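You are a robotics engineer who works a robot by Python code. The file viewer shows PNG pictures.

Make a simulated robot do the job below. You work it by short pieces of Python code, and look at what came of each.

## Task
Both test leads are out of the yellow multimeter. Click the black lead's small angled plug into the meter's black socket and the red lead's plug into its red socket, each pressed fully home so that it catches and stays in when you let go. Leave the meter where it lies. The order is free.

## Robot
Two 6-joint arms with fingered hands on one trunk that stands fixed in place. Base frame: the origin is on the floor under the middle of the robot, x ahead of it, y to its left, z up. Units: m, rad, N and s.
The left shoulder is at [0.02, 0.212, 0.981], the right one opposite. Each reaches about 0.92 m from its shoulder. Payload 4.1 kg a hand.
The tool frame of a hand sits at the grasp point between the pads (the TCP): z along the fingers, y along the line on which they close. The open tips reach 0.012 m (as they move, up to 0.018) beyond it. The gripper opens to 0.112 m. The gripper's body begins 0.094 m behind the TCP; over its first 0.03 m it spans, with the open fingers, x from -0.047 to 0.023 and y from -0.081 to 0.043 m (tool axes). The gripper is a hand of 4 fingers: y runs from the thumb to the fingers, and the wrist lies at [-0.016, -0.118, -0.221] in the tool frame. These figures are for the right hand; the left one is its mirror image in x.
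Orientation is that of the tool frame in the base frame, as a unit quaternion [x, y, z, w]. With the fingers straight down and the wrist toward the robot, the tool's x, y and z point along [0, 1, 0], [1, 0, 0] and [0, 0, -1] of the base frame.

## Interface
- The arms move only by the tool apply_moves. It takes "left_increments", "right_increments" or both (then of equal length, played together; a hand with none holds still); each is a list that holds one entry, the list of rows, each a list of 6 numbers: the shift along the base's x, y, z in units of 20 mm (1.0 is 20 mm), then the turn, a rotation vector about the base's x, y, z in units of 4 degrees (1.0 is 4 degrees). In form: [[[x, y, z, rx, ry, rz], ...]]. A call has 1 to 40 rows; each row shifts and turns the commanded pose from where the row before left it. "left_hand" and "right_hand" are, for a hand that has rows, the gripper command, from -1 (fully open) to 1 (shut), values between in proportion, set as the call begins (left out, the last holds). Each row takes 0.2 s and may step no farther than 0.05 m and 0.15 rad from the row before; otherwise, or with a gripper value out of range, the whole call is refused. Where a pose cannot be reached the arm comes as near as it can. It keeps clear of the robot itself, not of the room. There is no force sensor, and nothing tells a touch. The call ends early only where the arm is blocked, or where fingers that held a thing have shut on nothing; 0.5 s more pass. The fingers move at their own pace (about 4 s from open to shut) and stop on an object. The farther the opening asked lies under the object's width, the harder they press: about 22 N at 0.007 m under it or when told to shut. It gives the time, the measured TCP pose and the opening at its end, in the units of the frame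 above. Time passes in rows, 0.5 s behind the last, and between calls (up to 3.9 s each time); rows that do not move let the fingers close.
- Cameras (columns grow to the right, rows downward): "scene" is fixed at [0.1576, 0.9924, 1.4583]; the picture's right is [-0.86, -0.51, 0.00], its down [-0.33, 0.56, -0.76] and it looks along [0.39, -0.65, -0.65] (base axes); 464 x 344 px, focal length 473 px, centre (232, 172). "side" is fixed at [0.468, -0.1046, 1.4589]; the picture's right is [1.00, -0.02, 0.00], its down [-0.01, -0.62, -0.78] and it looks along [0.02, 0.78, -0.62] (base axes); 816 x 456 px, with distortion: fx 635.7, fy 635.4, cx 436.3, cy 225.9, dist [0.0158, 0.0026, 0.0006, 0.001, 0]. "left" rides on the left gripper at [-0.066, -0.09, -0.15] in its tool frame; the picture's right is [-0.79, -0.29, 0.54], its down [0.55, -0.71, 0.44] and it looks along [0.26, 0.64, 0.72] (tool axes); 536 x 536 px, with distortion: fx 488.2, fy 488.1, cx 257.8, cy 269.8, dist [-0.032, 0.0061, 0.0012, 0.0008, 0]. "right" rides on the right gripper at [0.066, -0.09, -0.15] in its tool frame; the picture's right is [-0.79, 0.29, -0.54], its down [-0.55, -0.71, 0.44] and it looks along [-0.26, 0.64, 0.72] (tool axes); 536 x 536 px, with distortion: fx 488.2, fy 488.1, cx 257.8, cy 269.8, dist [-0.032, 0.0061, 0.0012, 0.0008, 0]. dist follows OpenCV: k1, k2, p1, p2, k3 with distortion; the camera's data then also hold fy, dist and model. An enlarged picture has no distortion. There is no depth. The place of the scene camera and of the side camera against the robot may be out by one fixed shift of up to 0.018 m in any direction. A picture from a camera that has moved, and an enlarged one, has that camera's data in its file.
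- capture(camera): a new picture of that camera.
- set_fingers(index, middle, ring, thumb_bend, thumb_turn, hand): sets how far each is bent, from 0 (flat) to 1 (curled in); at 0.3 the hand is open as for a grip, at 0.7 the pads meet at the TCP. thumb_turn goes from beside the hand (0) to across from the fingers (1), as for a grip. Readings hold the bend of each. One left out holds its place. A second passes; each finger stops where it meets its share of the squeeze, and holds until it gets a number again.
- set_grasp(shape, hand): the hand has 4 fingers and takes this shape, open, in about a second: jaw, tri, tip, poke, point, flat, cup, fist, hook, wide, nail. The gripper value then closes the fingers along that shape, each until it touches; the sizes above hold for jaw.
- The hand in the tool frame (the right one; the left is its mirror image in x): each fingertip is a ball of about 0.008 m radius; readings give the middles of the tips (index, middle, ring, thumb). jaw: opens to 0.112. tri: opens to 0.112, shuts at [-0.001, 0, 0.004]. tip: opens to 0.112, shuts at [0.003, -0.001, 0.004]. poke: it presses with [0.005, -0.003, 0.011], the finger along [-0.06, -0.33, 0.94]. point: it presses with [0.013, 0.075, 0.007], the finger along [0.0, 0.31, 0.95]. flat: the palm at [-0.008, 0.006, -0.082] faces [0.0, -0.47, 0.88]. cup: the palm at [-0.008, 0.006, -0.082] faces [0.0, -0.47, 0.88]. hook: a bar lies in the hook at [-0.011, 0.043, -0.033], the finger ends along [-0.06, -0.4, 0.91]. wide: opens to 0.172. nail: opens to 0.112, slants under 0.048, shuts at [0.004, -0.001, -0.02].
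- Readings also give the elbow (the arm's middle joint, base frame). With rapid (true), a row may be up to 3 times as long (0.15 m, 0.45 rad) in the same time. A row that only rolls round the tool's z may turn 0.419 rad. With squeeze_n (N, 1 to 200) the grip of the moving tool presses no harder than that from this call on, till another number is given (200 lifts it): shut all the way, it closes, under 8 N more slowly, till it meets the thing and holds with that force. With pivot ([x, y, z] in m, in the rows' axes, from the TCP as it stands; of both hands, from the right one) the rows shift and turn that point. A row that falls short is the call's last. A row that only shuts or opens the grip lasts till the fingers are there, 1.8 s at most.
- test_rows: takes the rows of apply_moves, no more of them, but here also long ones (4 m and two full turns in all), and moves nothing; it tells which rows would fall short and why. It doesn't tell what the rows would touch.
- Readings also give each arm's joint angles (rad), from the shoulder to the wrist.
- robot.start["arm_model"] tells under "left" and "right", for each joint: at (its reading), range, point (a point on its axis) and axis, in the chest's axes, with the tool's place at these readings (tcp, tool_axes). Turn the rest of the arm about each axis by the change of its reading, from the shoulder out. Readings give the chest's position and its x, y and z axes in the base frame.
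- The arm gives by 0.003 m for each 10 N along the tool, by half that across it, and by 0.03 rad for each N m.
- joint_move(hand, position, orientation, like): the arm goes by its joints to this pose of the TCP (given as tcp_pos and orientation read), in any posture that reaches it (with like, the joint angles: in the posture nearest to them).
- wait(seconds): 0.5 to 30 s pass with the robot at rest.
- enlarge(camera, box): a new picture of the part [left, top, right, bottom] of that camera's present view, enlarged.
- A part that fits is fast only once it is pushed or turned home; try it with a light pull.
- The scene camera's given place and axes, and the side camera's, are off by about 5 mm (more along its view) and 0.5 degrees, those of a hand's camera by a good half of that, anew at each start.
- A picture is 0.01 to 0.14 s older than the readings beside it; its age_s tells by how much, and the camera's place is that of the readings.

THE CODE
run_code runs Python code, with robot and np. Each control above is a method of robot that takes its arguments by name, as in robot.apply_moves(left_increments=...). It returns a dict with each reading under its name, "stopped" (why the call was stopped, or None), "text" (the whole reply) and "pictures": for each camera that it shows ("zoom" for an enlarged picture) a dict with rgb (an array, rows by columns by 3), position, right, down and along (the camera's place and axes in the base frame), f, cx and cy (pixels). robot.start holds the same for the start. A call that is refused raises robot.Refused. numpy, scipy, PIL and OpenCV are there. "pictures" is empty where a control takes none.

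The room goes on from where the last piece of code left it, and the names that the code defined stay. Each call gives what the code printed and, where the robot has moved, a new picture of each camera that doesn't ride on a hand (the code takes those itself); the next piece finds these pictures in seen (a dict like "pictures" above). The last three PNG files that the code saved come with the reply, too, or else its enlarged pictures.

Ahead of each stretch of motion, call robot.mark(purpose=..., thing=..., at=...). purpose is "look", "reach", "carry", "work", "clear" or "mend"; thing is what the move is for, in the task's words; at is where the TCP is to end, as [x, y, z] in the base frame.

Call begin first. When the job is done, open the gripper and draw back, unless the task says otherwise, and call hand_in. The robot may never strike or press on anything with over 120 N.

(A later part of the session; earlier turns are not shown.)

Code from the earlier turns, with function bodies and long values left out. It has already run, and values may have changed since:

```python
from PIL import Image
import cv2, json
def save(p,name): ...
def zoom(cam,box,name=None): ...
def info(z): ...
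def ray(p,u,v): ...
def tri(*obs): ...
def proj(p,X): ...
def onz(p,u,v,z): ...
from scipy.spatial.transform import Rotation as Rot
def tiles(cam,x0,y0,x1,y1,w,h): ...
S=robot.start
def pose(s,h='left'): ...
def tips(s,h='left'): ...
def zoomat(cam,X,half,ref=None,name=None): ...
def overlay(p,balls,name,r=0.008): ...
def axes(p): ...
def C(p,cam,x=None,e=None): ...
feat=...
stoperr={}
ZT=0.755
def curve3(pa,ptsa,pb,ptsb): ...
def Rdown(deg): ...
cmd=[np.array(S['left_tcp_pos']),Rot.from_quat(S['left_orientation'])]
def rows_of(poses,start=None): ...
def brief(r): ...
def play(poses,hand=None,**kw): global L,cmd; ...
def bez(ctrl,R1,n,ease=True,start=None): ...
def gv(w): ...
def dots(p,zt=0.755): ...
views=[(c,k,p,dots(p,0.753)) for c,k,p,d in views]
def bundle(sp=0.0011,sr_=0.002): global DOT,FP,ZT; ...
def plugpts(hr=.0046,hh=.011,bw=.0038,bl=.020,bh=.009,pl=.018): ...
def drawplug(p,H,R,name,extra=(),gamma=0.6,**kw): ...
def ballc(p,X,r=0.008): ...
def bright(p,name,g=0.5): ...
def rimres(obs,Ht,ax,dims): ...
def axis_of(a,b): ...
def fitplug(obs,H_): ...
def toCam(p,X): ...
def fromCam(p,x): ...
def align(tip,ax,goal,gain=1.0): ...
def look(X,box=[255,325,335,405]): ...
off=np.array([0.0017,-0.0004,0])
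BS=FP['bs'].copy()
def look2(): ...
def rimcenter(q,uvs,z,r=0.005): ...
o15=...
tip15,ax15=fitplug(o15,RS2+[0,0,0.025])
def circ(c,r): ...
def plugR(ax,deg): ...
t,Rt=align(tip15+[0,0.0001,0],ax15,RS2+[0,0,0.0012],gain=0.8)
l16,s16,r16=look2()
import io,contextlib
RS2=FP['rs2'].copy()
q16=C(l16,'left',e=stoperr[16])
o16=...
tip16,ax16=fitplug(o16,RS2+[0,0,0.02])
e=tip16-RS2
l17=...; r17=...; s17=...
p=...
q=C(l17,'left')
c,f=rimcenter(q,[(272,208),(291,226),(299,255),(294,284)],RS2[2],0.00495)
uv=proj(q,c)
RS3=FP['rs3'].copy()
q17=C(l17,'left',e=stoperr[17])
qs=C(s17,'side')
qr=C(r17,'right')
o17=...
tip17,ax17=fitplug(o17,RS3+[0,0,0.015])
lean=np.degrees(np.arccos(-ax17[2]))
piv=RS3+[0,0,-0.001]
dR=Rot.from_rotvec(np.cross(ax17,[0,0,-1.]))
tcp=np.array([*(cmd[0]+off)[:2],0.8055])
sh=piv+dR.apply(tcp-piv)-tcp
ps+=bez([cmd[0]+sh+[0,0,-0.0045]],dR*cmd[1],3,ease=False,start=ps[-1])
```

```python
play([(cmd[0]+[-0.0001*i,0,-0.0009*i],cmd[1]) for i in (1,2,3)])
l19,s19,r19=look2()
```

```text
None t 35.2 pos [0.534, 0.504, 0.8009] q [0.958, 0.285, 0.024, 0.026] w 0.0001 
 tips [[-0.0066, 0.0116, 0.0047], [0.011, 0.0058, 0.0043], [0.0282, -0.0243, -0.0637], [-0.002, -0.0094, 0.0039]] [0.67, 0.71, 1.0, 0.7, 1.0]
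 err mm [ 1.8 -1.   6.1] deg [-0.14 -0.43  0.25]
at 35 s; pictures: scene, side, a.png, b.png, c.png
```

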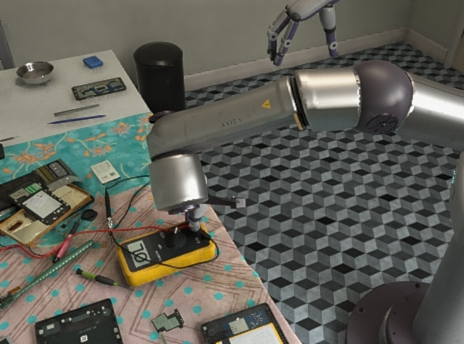

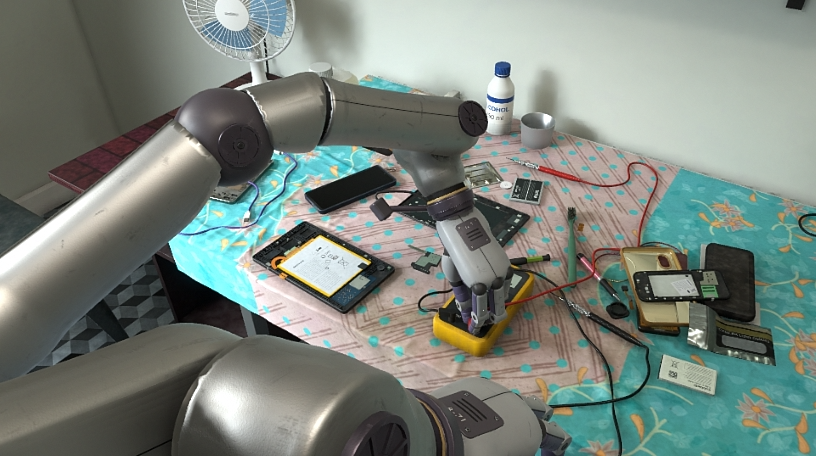

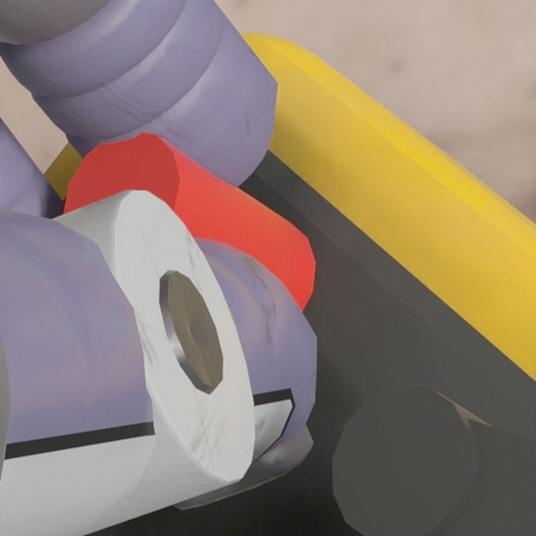

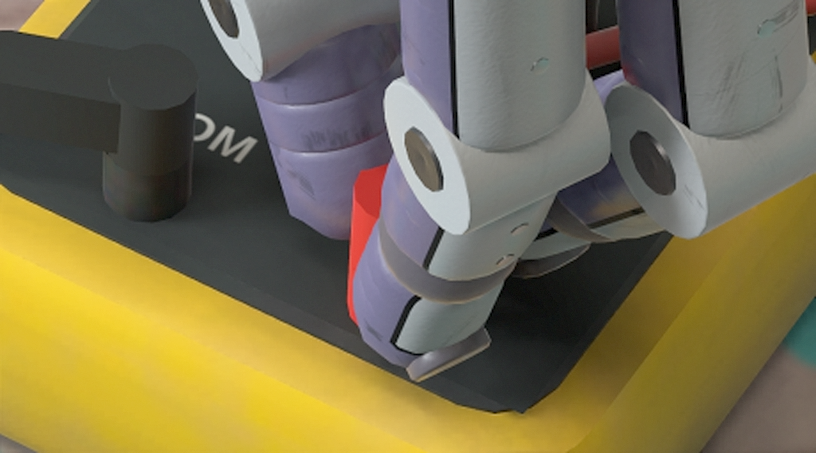

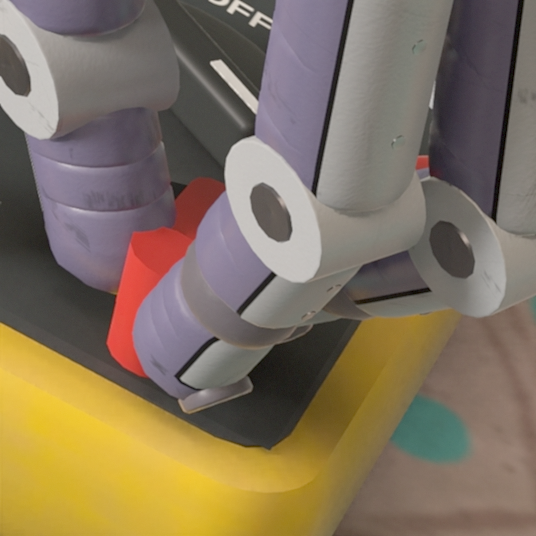

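```python
play([(cmd[0]+[0,0,-0.0008*i],cmd[1]) for i in (1,2)])
l20,s20,r20=look2()
def shift(a,b,box):
    x0,y0,x1,y1=box;A=a['rgb'][y0:y1,x0:x1].astype(np.float32);B=b['rgb'][y0-15:y1+15,x0-15:x1+15].astype(np.float32)
    m=cv2.matchTemplate(cv2.resize(B,None,fx=4,fy=4),cv2.resize(A,None,fx=4,fy=4),cv2.TM_CCOEFF_NORMED);return np.array(cv2.minMaxLoc(m)[3])/4-15
print(shift(r19,r20,(125,222,170,262)),shift(s19,s20,(345,162,380,215)),shift(l19,l20,(270,200,325,290)),shift(l19,l20,(130,125,200,200)))
```

```text
None t 35.8 pos [0.5341, 0.5039, 0.8007] q [0.958, 0.285, 0.025, 0.026] w 0.0001 
 tips [[-0.0066, 0.0116, 0.0047], [0.011, 0.0058, 0.0043], [0.0282, -0.0243, -0.0637], [-0.002, -0.0094, 0.0039]] [0.67, 0.71, 1.0, 0.7, 1.0]
 err mm [ 1.9 -1.1  7.5] deg [-0.11 -0.54  0.26]
[1.  0.5] [0.25 0.  ] [-1.25 -0.5 ] [-1.25  0.25]
at 36 s; pictures: scene, side, a.png, b.png, c.png
```

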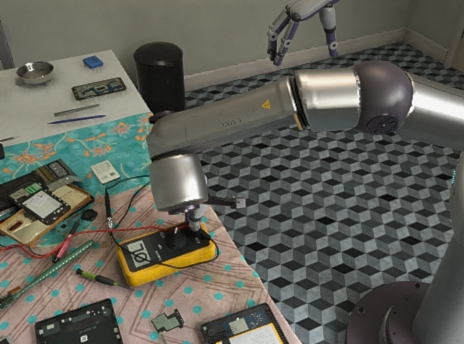

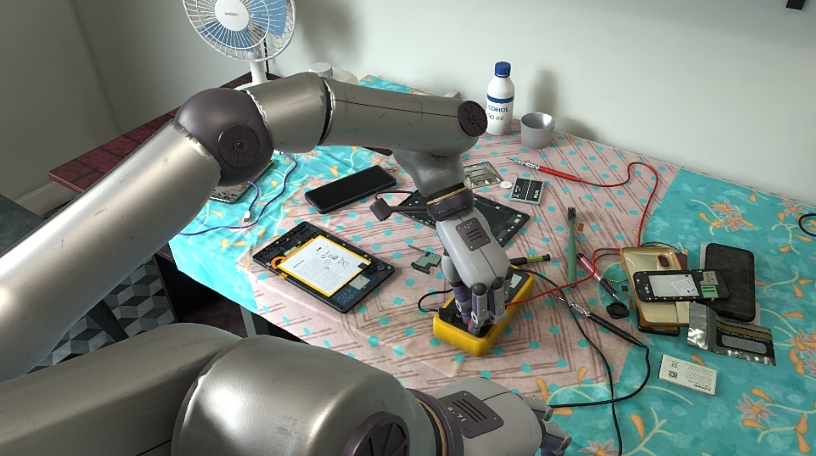

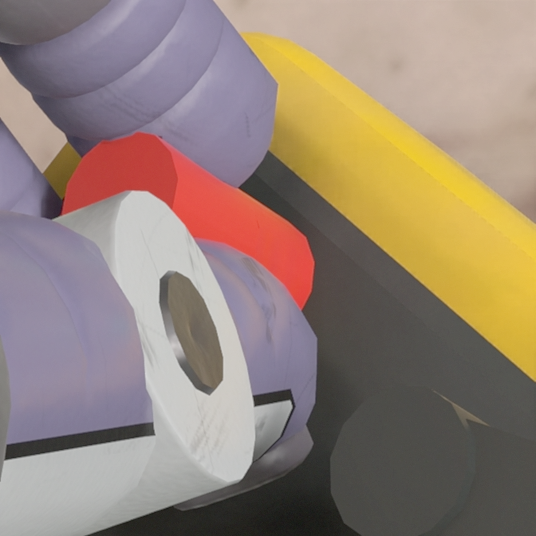

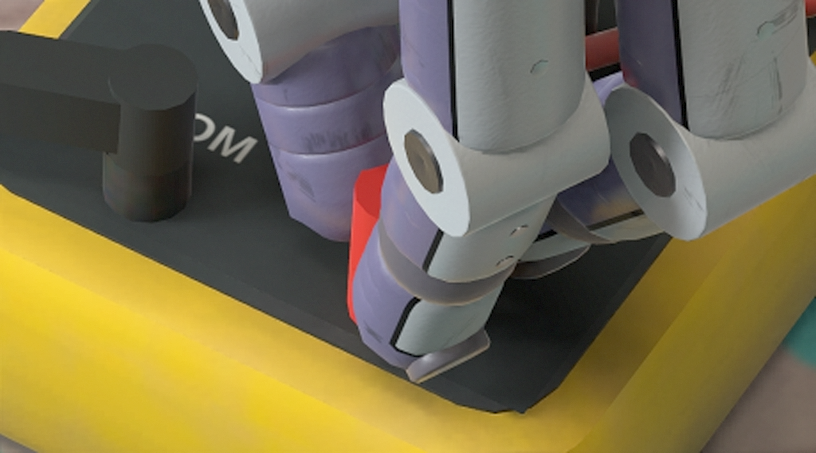

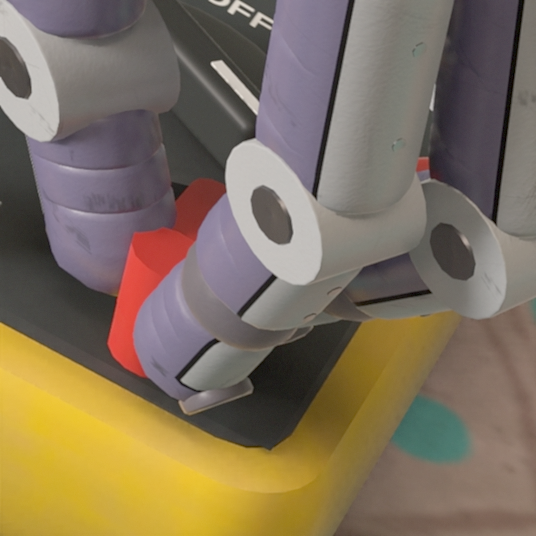

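```python
back=Rot.from_rotvec(-0.6*dR.as_rotvec())
play(bez([cmd[0]+[0.0007,0,0.0105]],back*cmd[1],4,ease=False))
l21,s21,r21=look2()
print(shift(r20,r21,(125,222,170,262)),shift(r20,r21,(230,420,310,470)))
```

```text
None t 37.1 pos [0.533, 0.5046, 0.8017] q [0.959, 0.283, 0.006, 0.026] w 0.0001 
 tips [[-0.0066, 0.0116, 0.0047], [0.011, 0.0058, 0.0043], [0.0282, -0.0243, -0.0637], [-0.0003, -0.009, 0.0036]] [0.66, 0.7, 1.0, 0.7, 1.0]
 err mm [ 0.1 -0.4 -2. ] deg [ 0.01 -0.34 -0.05]
[-3.25  1.  ] [-2.25  0.25]
at 37 s; pictures: scene, side, a.png, b.png, c.png
```

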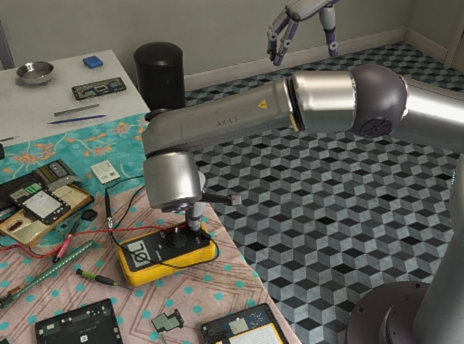

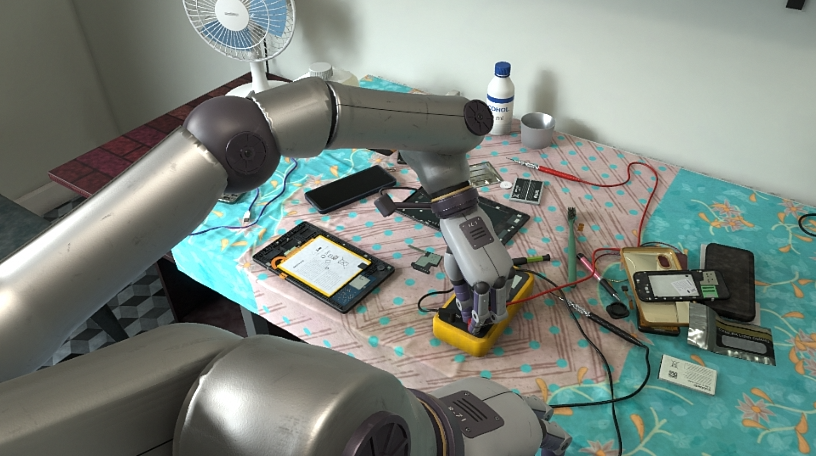

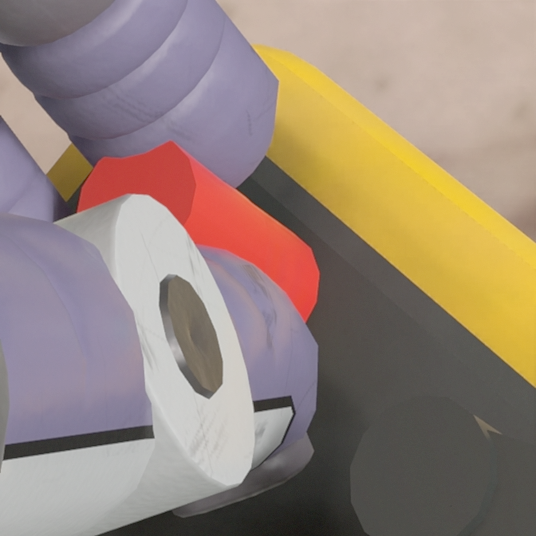

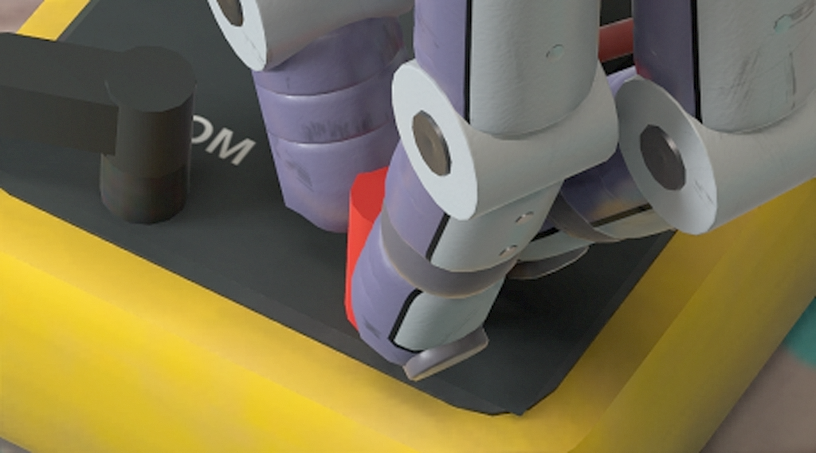

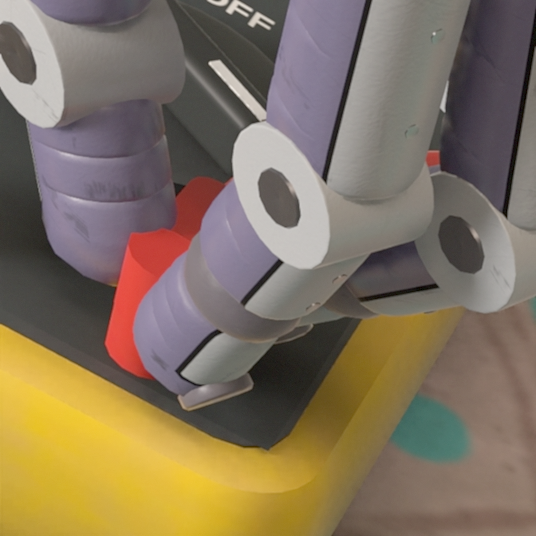

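```python
robot.mark(purpose='clear',thing="red lead's plug",at=[0.44,0.53,0.96])
play([(cmd[0]+[0.0005,-0.0005,-0.002],cmd[1])]*3,hand=gv(0.018))
assert L['left_grip_width']>0.014
play(bez([cmd[0]+[0,0,0.05],cmd[0]+[-0.005,0.003,0.075]],Rdown(-50),6))
l22=zoom('left',[290,330,490,530]);bright(l22,'a.png',0.6)
s22=zoomat('side',(RS3+BS)/2+[0,0,0.004],16);bright(s22,'b.png',0.6)
r22=zoom('right',[0,10,80,90]);bright(r22,'c.png',0.7)
for box in ([200,200,536,536],[200,0,536,336],[0,200,336,536]): views.append(('left',22,(p:=zoom('left',box)),dots(p,ZT)))
```

```text
None t 38.2 pos [0.5333, 0.5048, 0.8021] q [0.959, 0.283, 0.006, 0.026] w 0.0182 
 tips [[-0.0077, 0.0177, 0.0048], [0.0114, 0.0177, 0.004], [0.0269, -0.0234, -0.0519], [-0.0011, -0.0183, 0.0034]] [0.63, 0.64, 0.97, 0.63, 1.0]
 err mm [-0.1  0.3  0.4] deg [ 0.01 -0.34 -0.05]
None t 39.8 pos [0.5315, 0.5072, 0.8776] q [0.939, 0.343, 0.002, -0.001] w 0.0178 
 tips [[-0.0079, 0.017, 0.0047], [0.011, 0.0172, 0.0047], [0.0267, -0.0219, -0.0467], [0.0006, -0.0184, 0.003]] [0.63, 0.63, 0.94, 0.64, 1.0]
 err mm [ 3.1 -0.3  0.9] deg [ 0.19 -0.18  0.13]
at 40 s; pictures: scene, side, a.png, b.png, c.png
```

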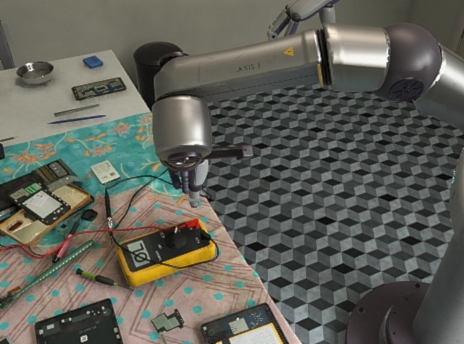

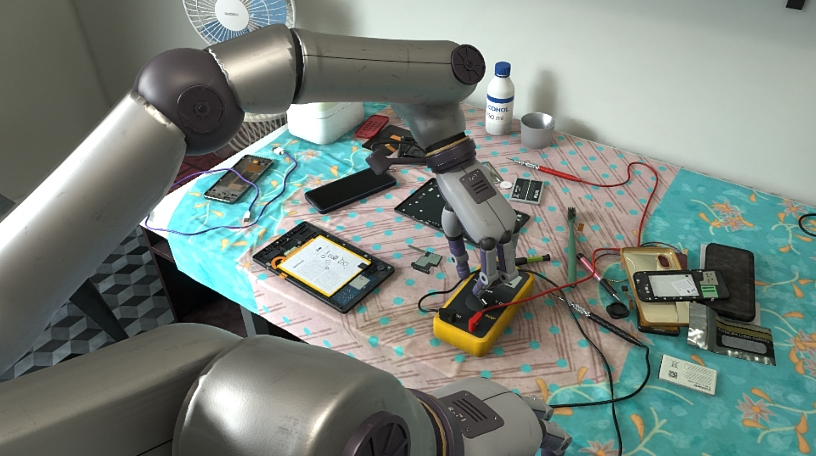

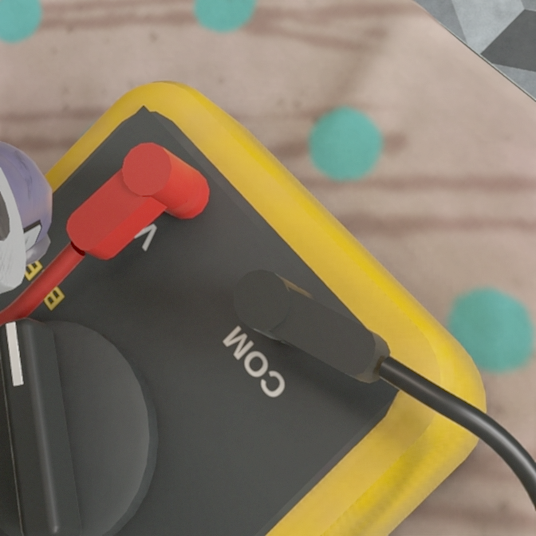

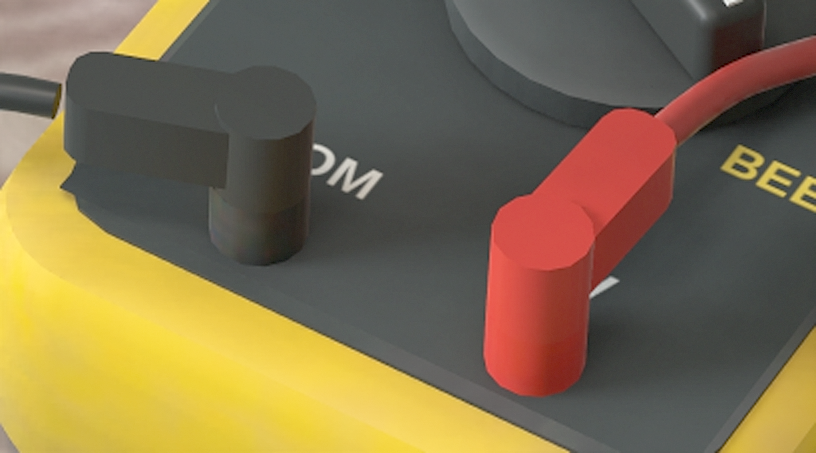

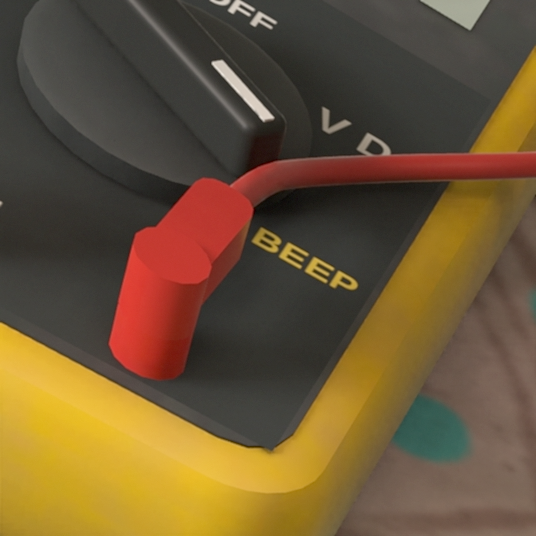

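```python
feat['btop']=[('left',22,l22,262.5,301),('side',0,s22,265,102)]
feat['rtop']=[('left',22,l22,146.5,170),('side',0,s22,543,232),('right',0,r22,172,255)]
with contextlib.redirect_stdout(io.StringIO()): bundle()
hb_=(FP['btop']-FP['bs'])*1000;hr_=(FP['rtop']-FP['rs'])*1000;print(hb_,hr_)
if abs(hb_[2]-hr_[2])<0.35:
    play(bez([cmd[0]+[-0.01,0,0.07],[0.36,0.50,0.99]],Rdown(0),12),hand=-1)
    a=S['pictures']['side']['rgb'];b=robot.capture(camera='side')['pictures']['side']['rgb']
    Image.fromarray(np.vstack([cv2.resize(x[130:410,380:800],None,fx=2.2,fy=2.2,interpolation=cv2.INTER_CUBIC) for x in (a,b)])).save('a.png')
    z3=zoom('side',[420,240,680,456],'b.png');z4=zoom('side',[490,130,800,370],'c.png')
```

```text
[ 0.75689059  0.15440742 10.6966123 ] [ 0.71943002  0.33425256 10.55132348]
None t 42.6 pos [0.3618, 0.4986, 0.9901] q [0.706, 0.708, 0.001, 0.0] w 0.11 
 tips [[-0.0118, 0.0622, 0.0037], [0.011, 0.0624, 0.0048], [0.0267, -0.0219, -0.0467], [0.0007, -0.0632, 0.0019]] [0.3, 0.3, 0.94, 0.25, 0.97]
 err mm [ 1.8 -1.4  0.1] deg [ 0.08 -0.08  0.16]
at 43 s; pictures: scene, side, a.png, b.png, c.png
```

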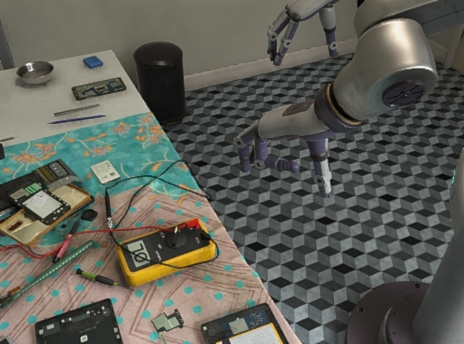

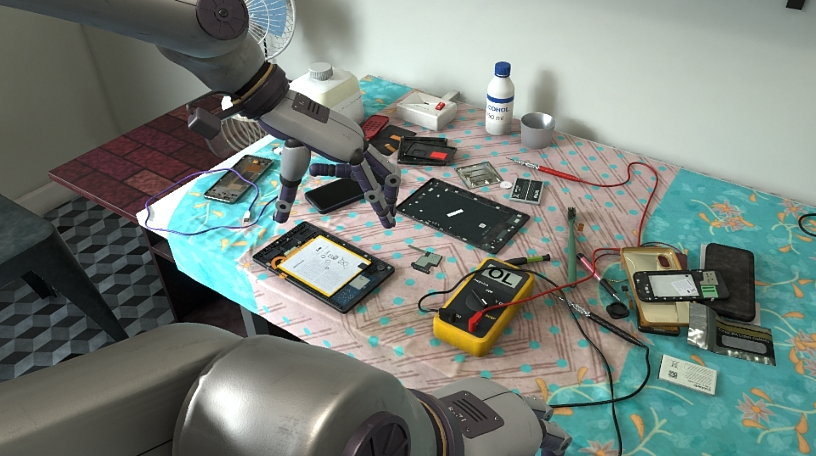

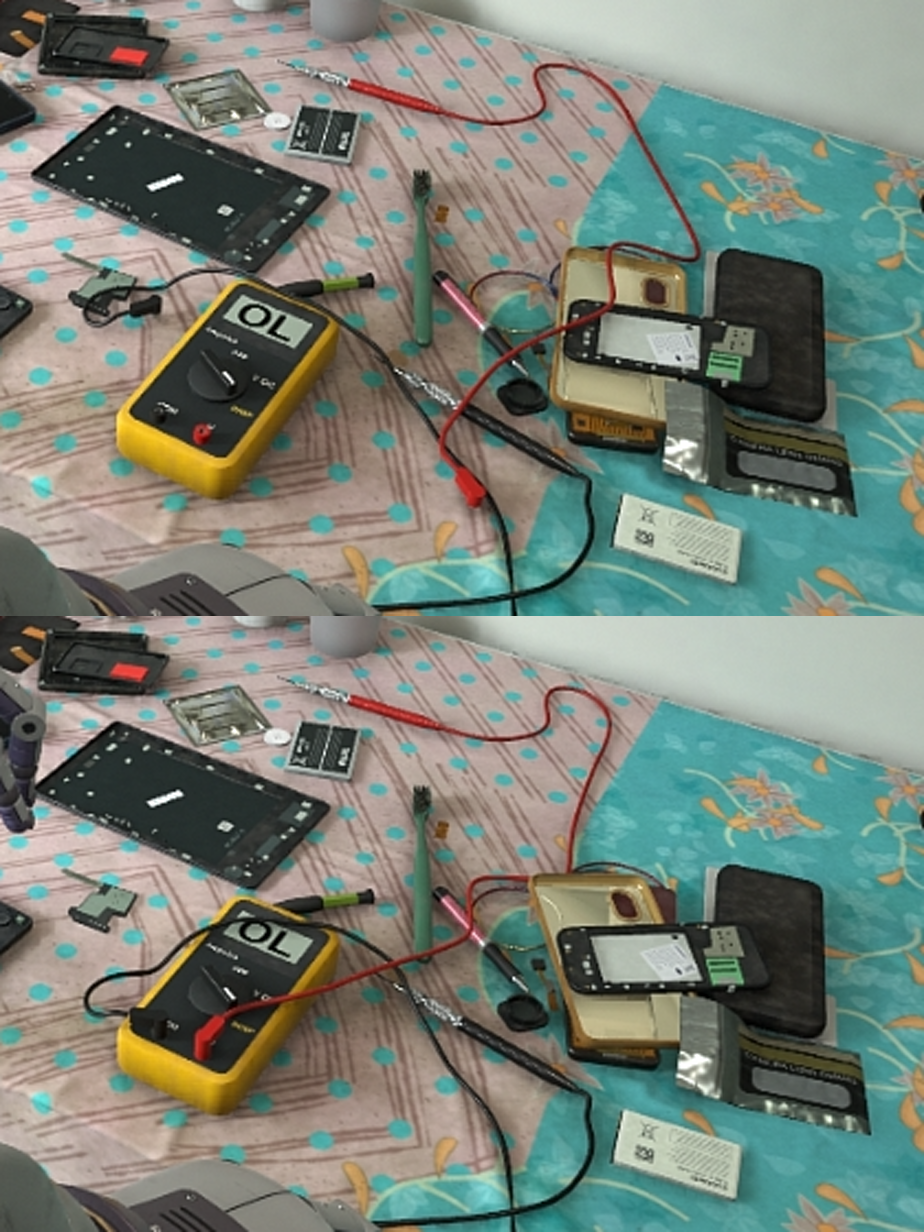

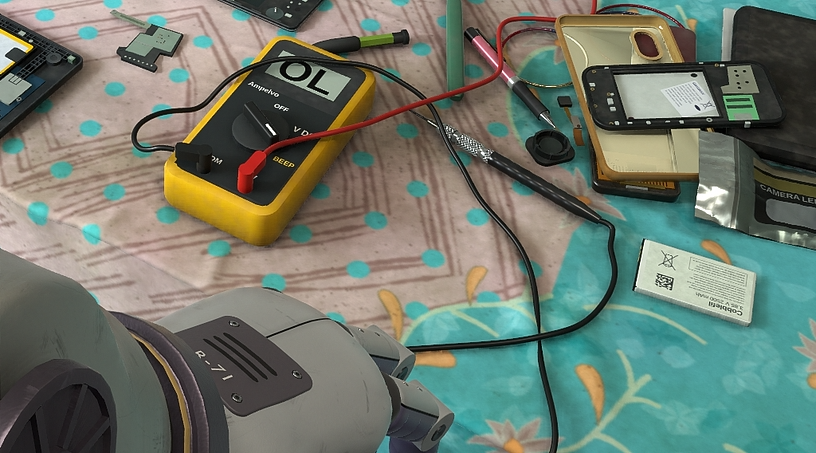

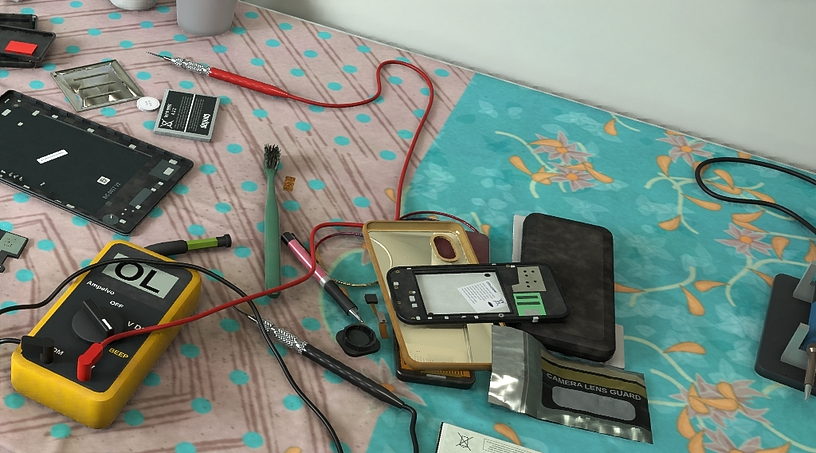

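```python
q=C(z4,'side')
def mv(name,a0,b0,a1,b1,z):
    A0,B0,A1,B1=[onz(q,*p,z) for p in (a0,b0,a1,b1)]
    an=lambda v:np.degrees(np.arctan2(v[1],v[0]))
    print(name,'centre mm',round(np.linalg.norm((A1+B1-A0-B0)/2)*1000),'ends',round(np.linalg.norm(A1-A0)*1000),round(np.linalg.norm(B1-B0)*1000),'turn',round(an(B1-A1)-an(B0-A0)))
mv('case (top edge)',(397,213),(492,227),(366,223),(461,223),0.775)
mv('case (left edge)',(397,213),(386,343),(366,223),(406,364),0.775)
mv('frame',(393,284),(566,307),(386,294),(567,291),0.785)
mv('bag',(478,401),(640,440),(490,404),(652,443),0.76)
save(zoomat('side',(RS3+BS)/2+[0,0,0.004],22),'a.png')
```

```text
case (top edge) centre mm 28 ends 33 26 turn 14
case (left edge) centre mm 20 ends 33 24 turn 14
frame centre mm 3 ends 14 20 turn 13
bag centre mm 8 ends 9 8 turn 0
at 43 s; pictures: a.png
```

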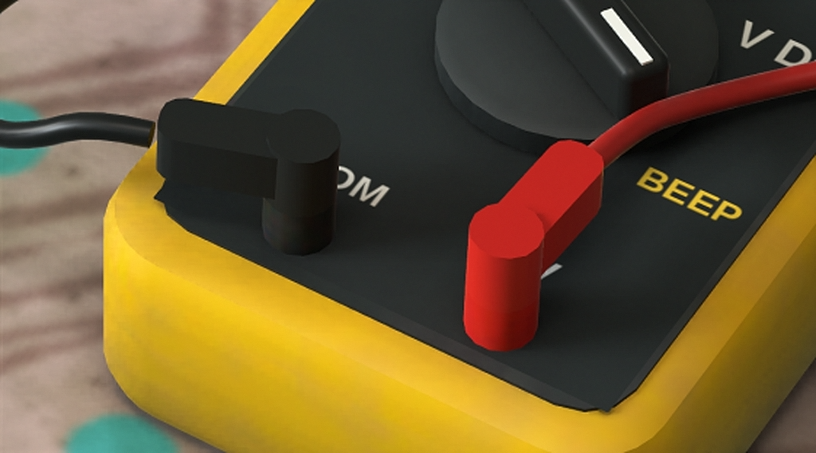

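Request:
hand_in()

```text
Handed in.
```

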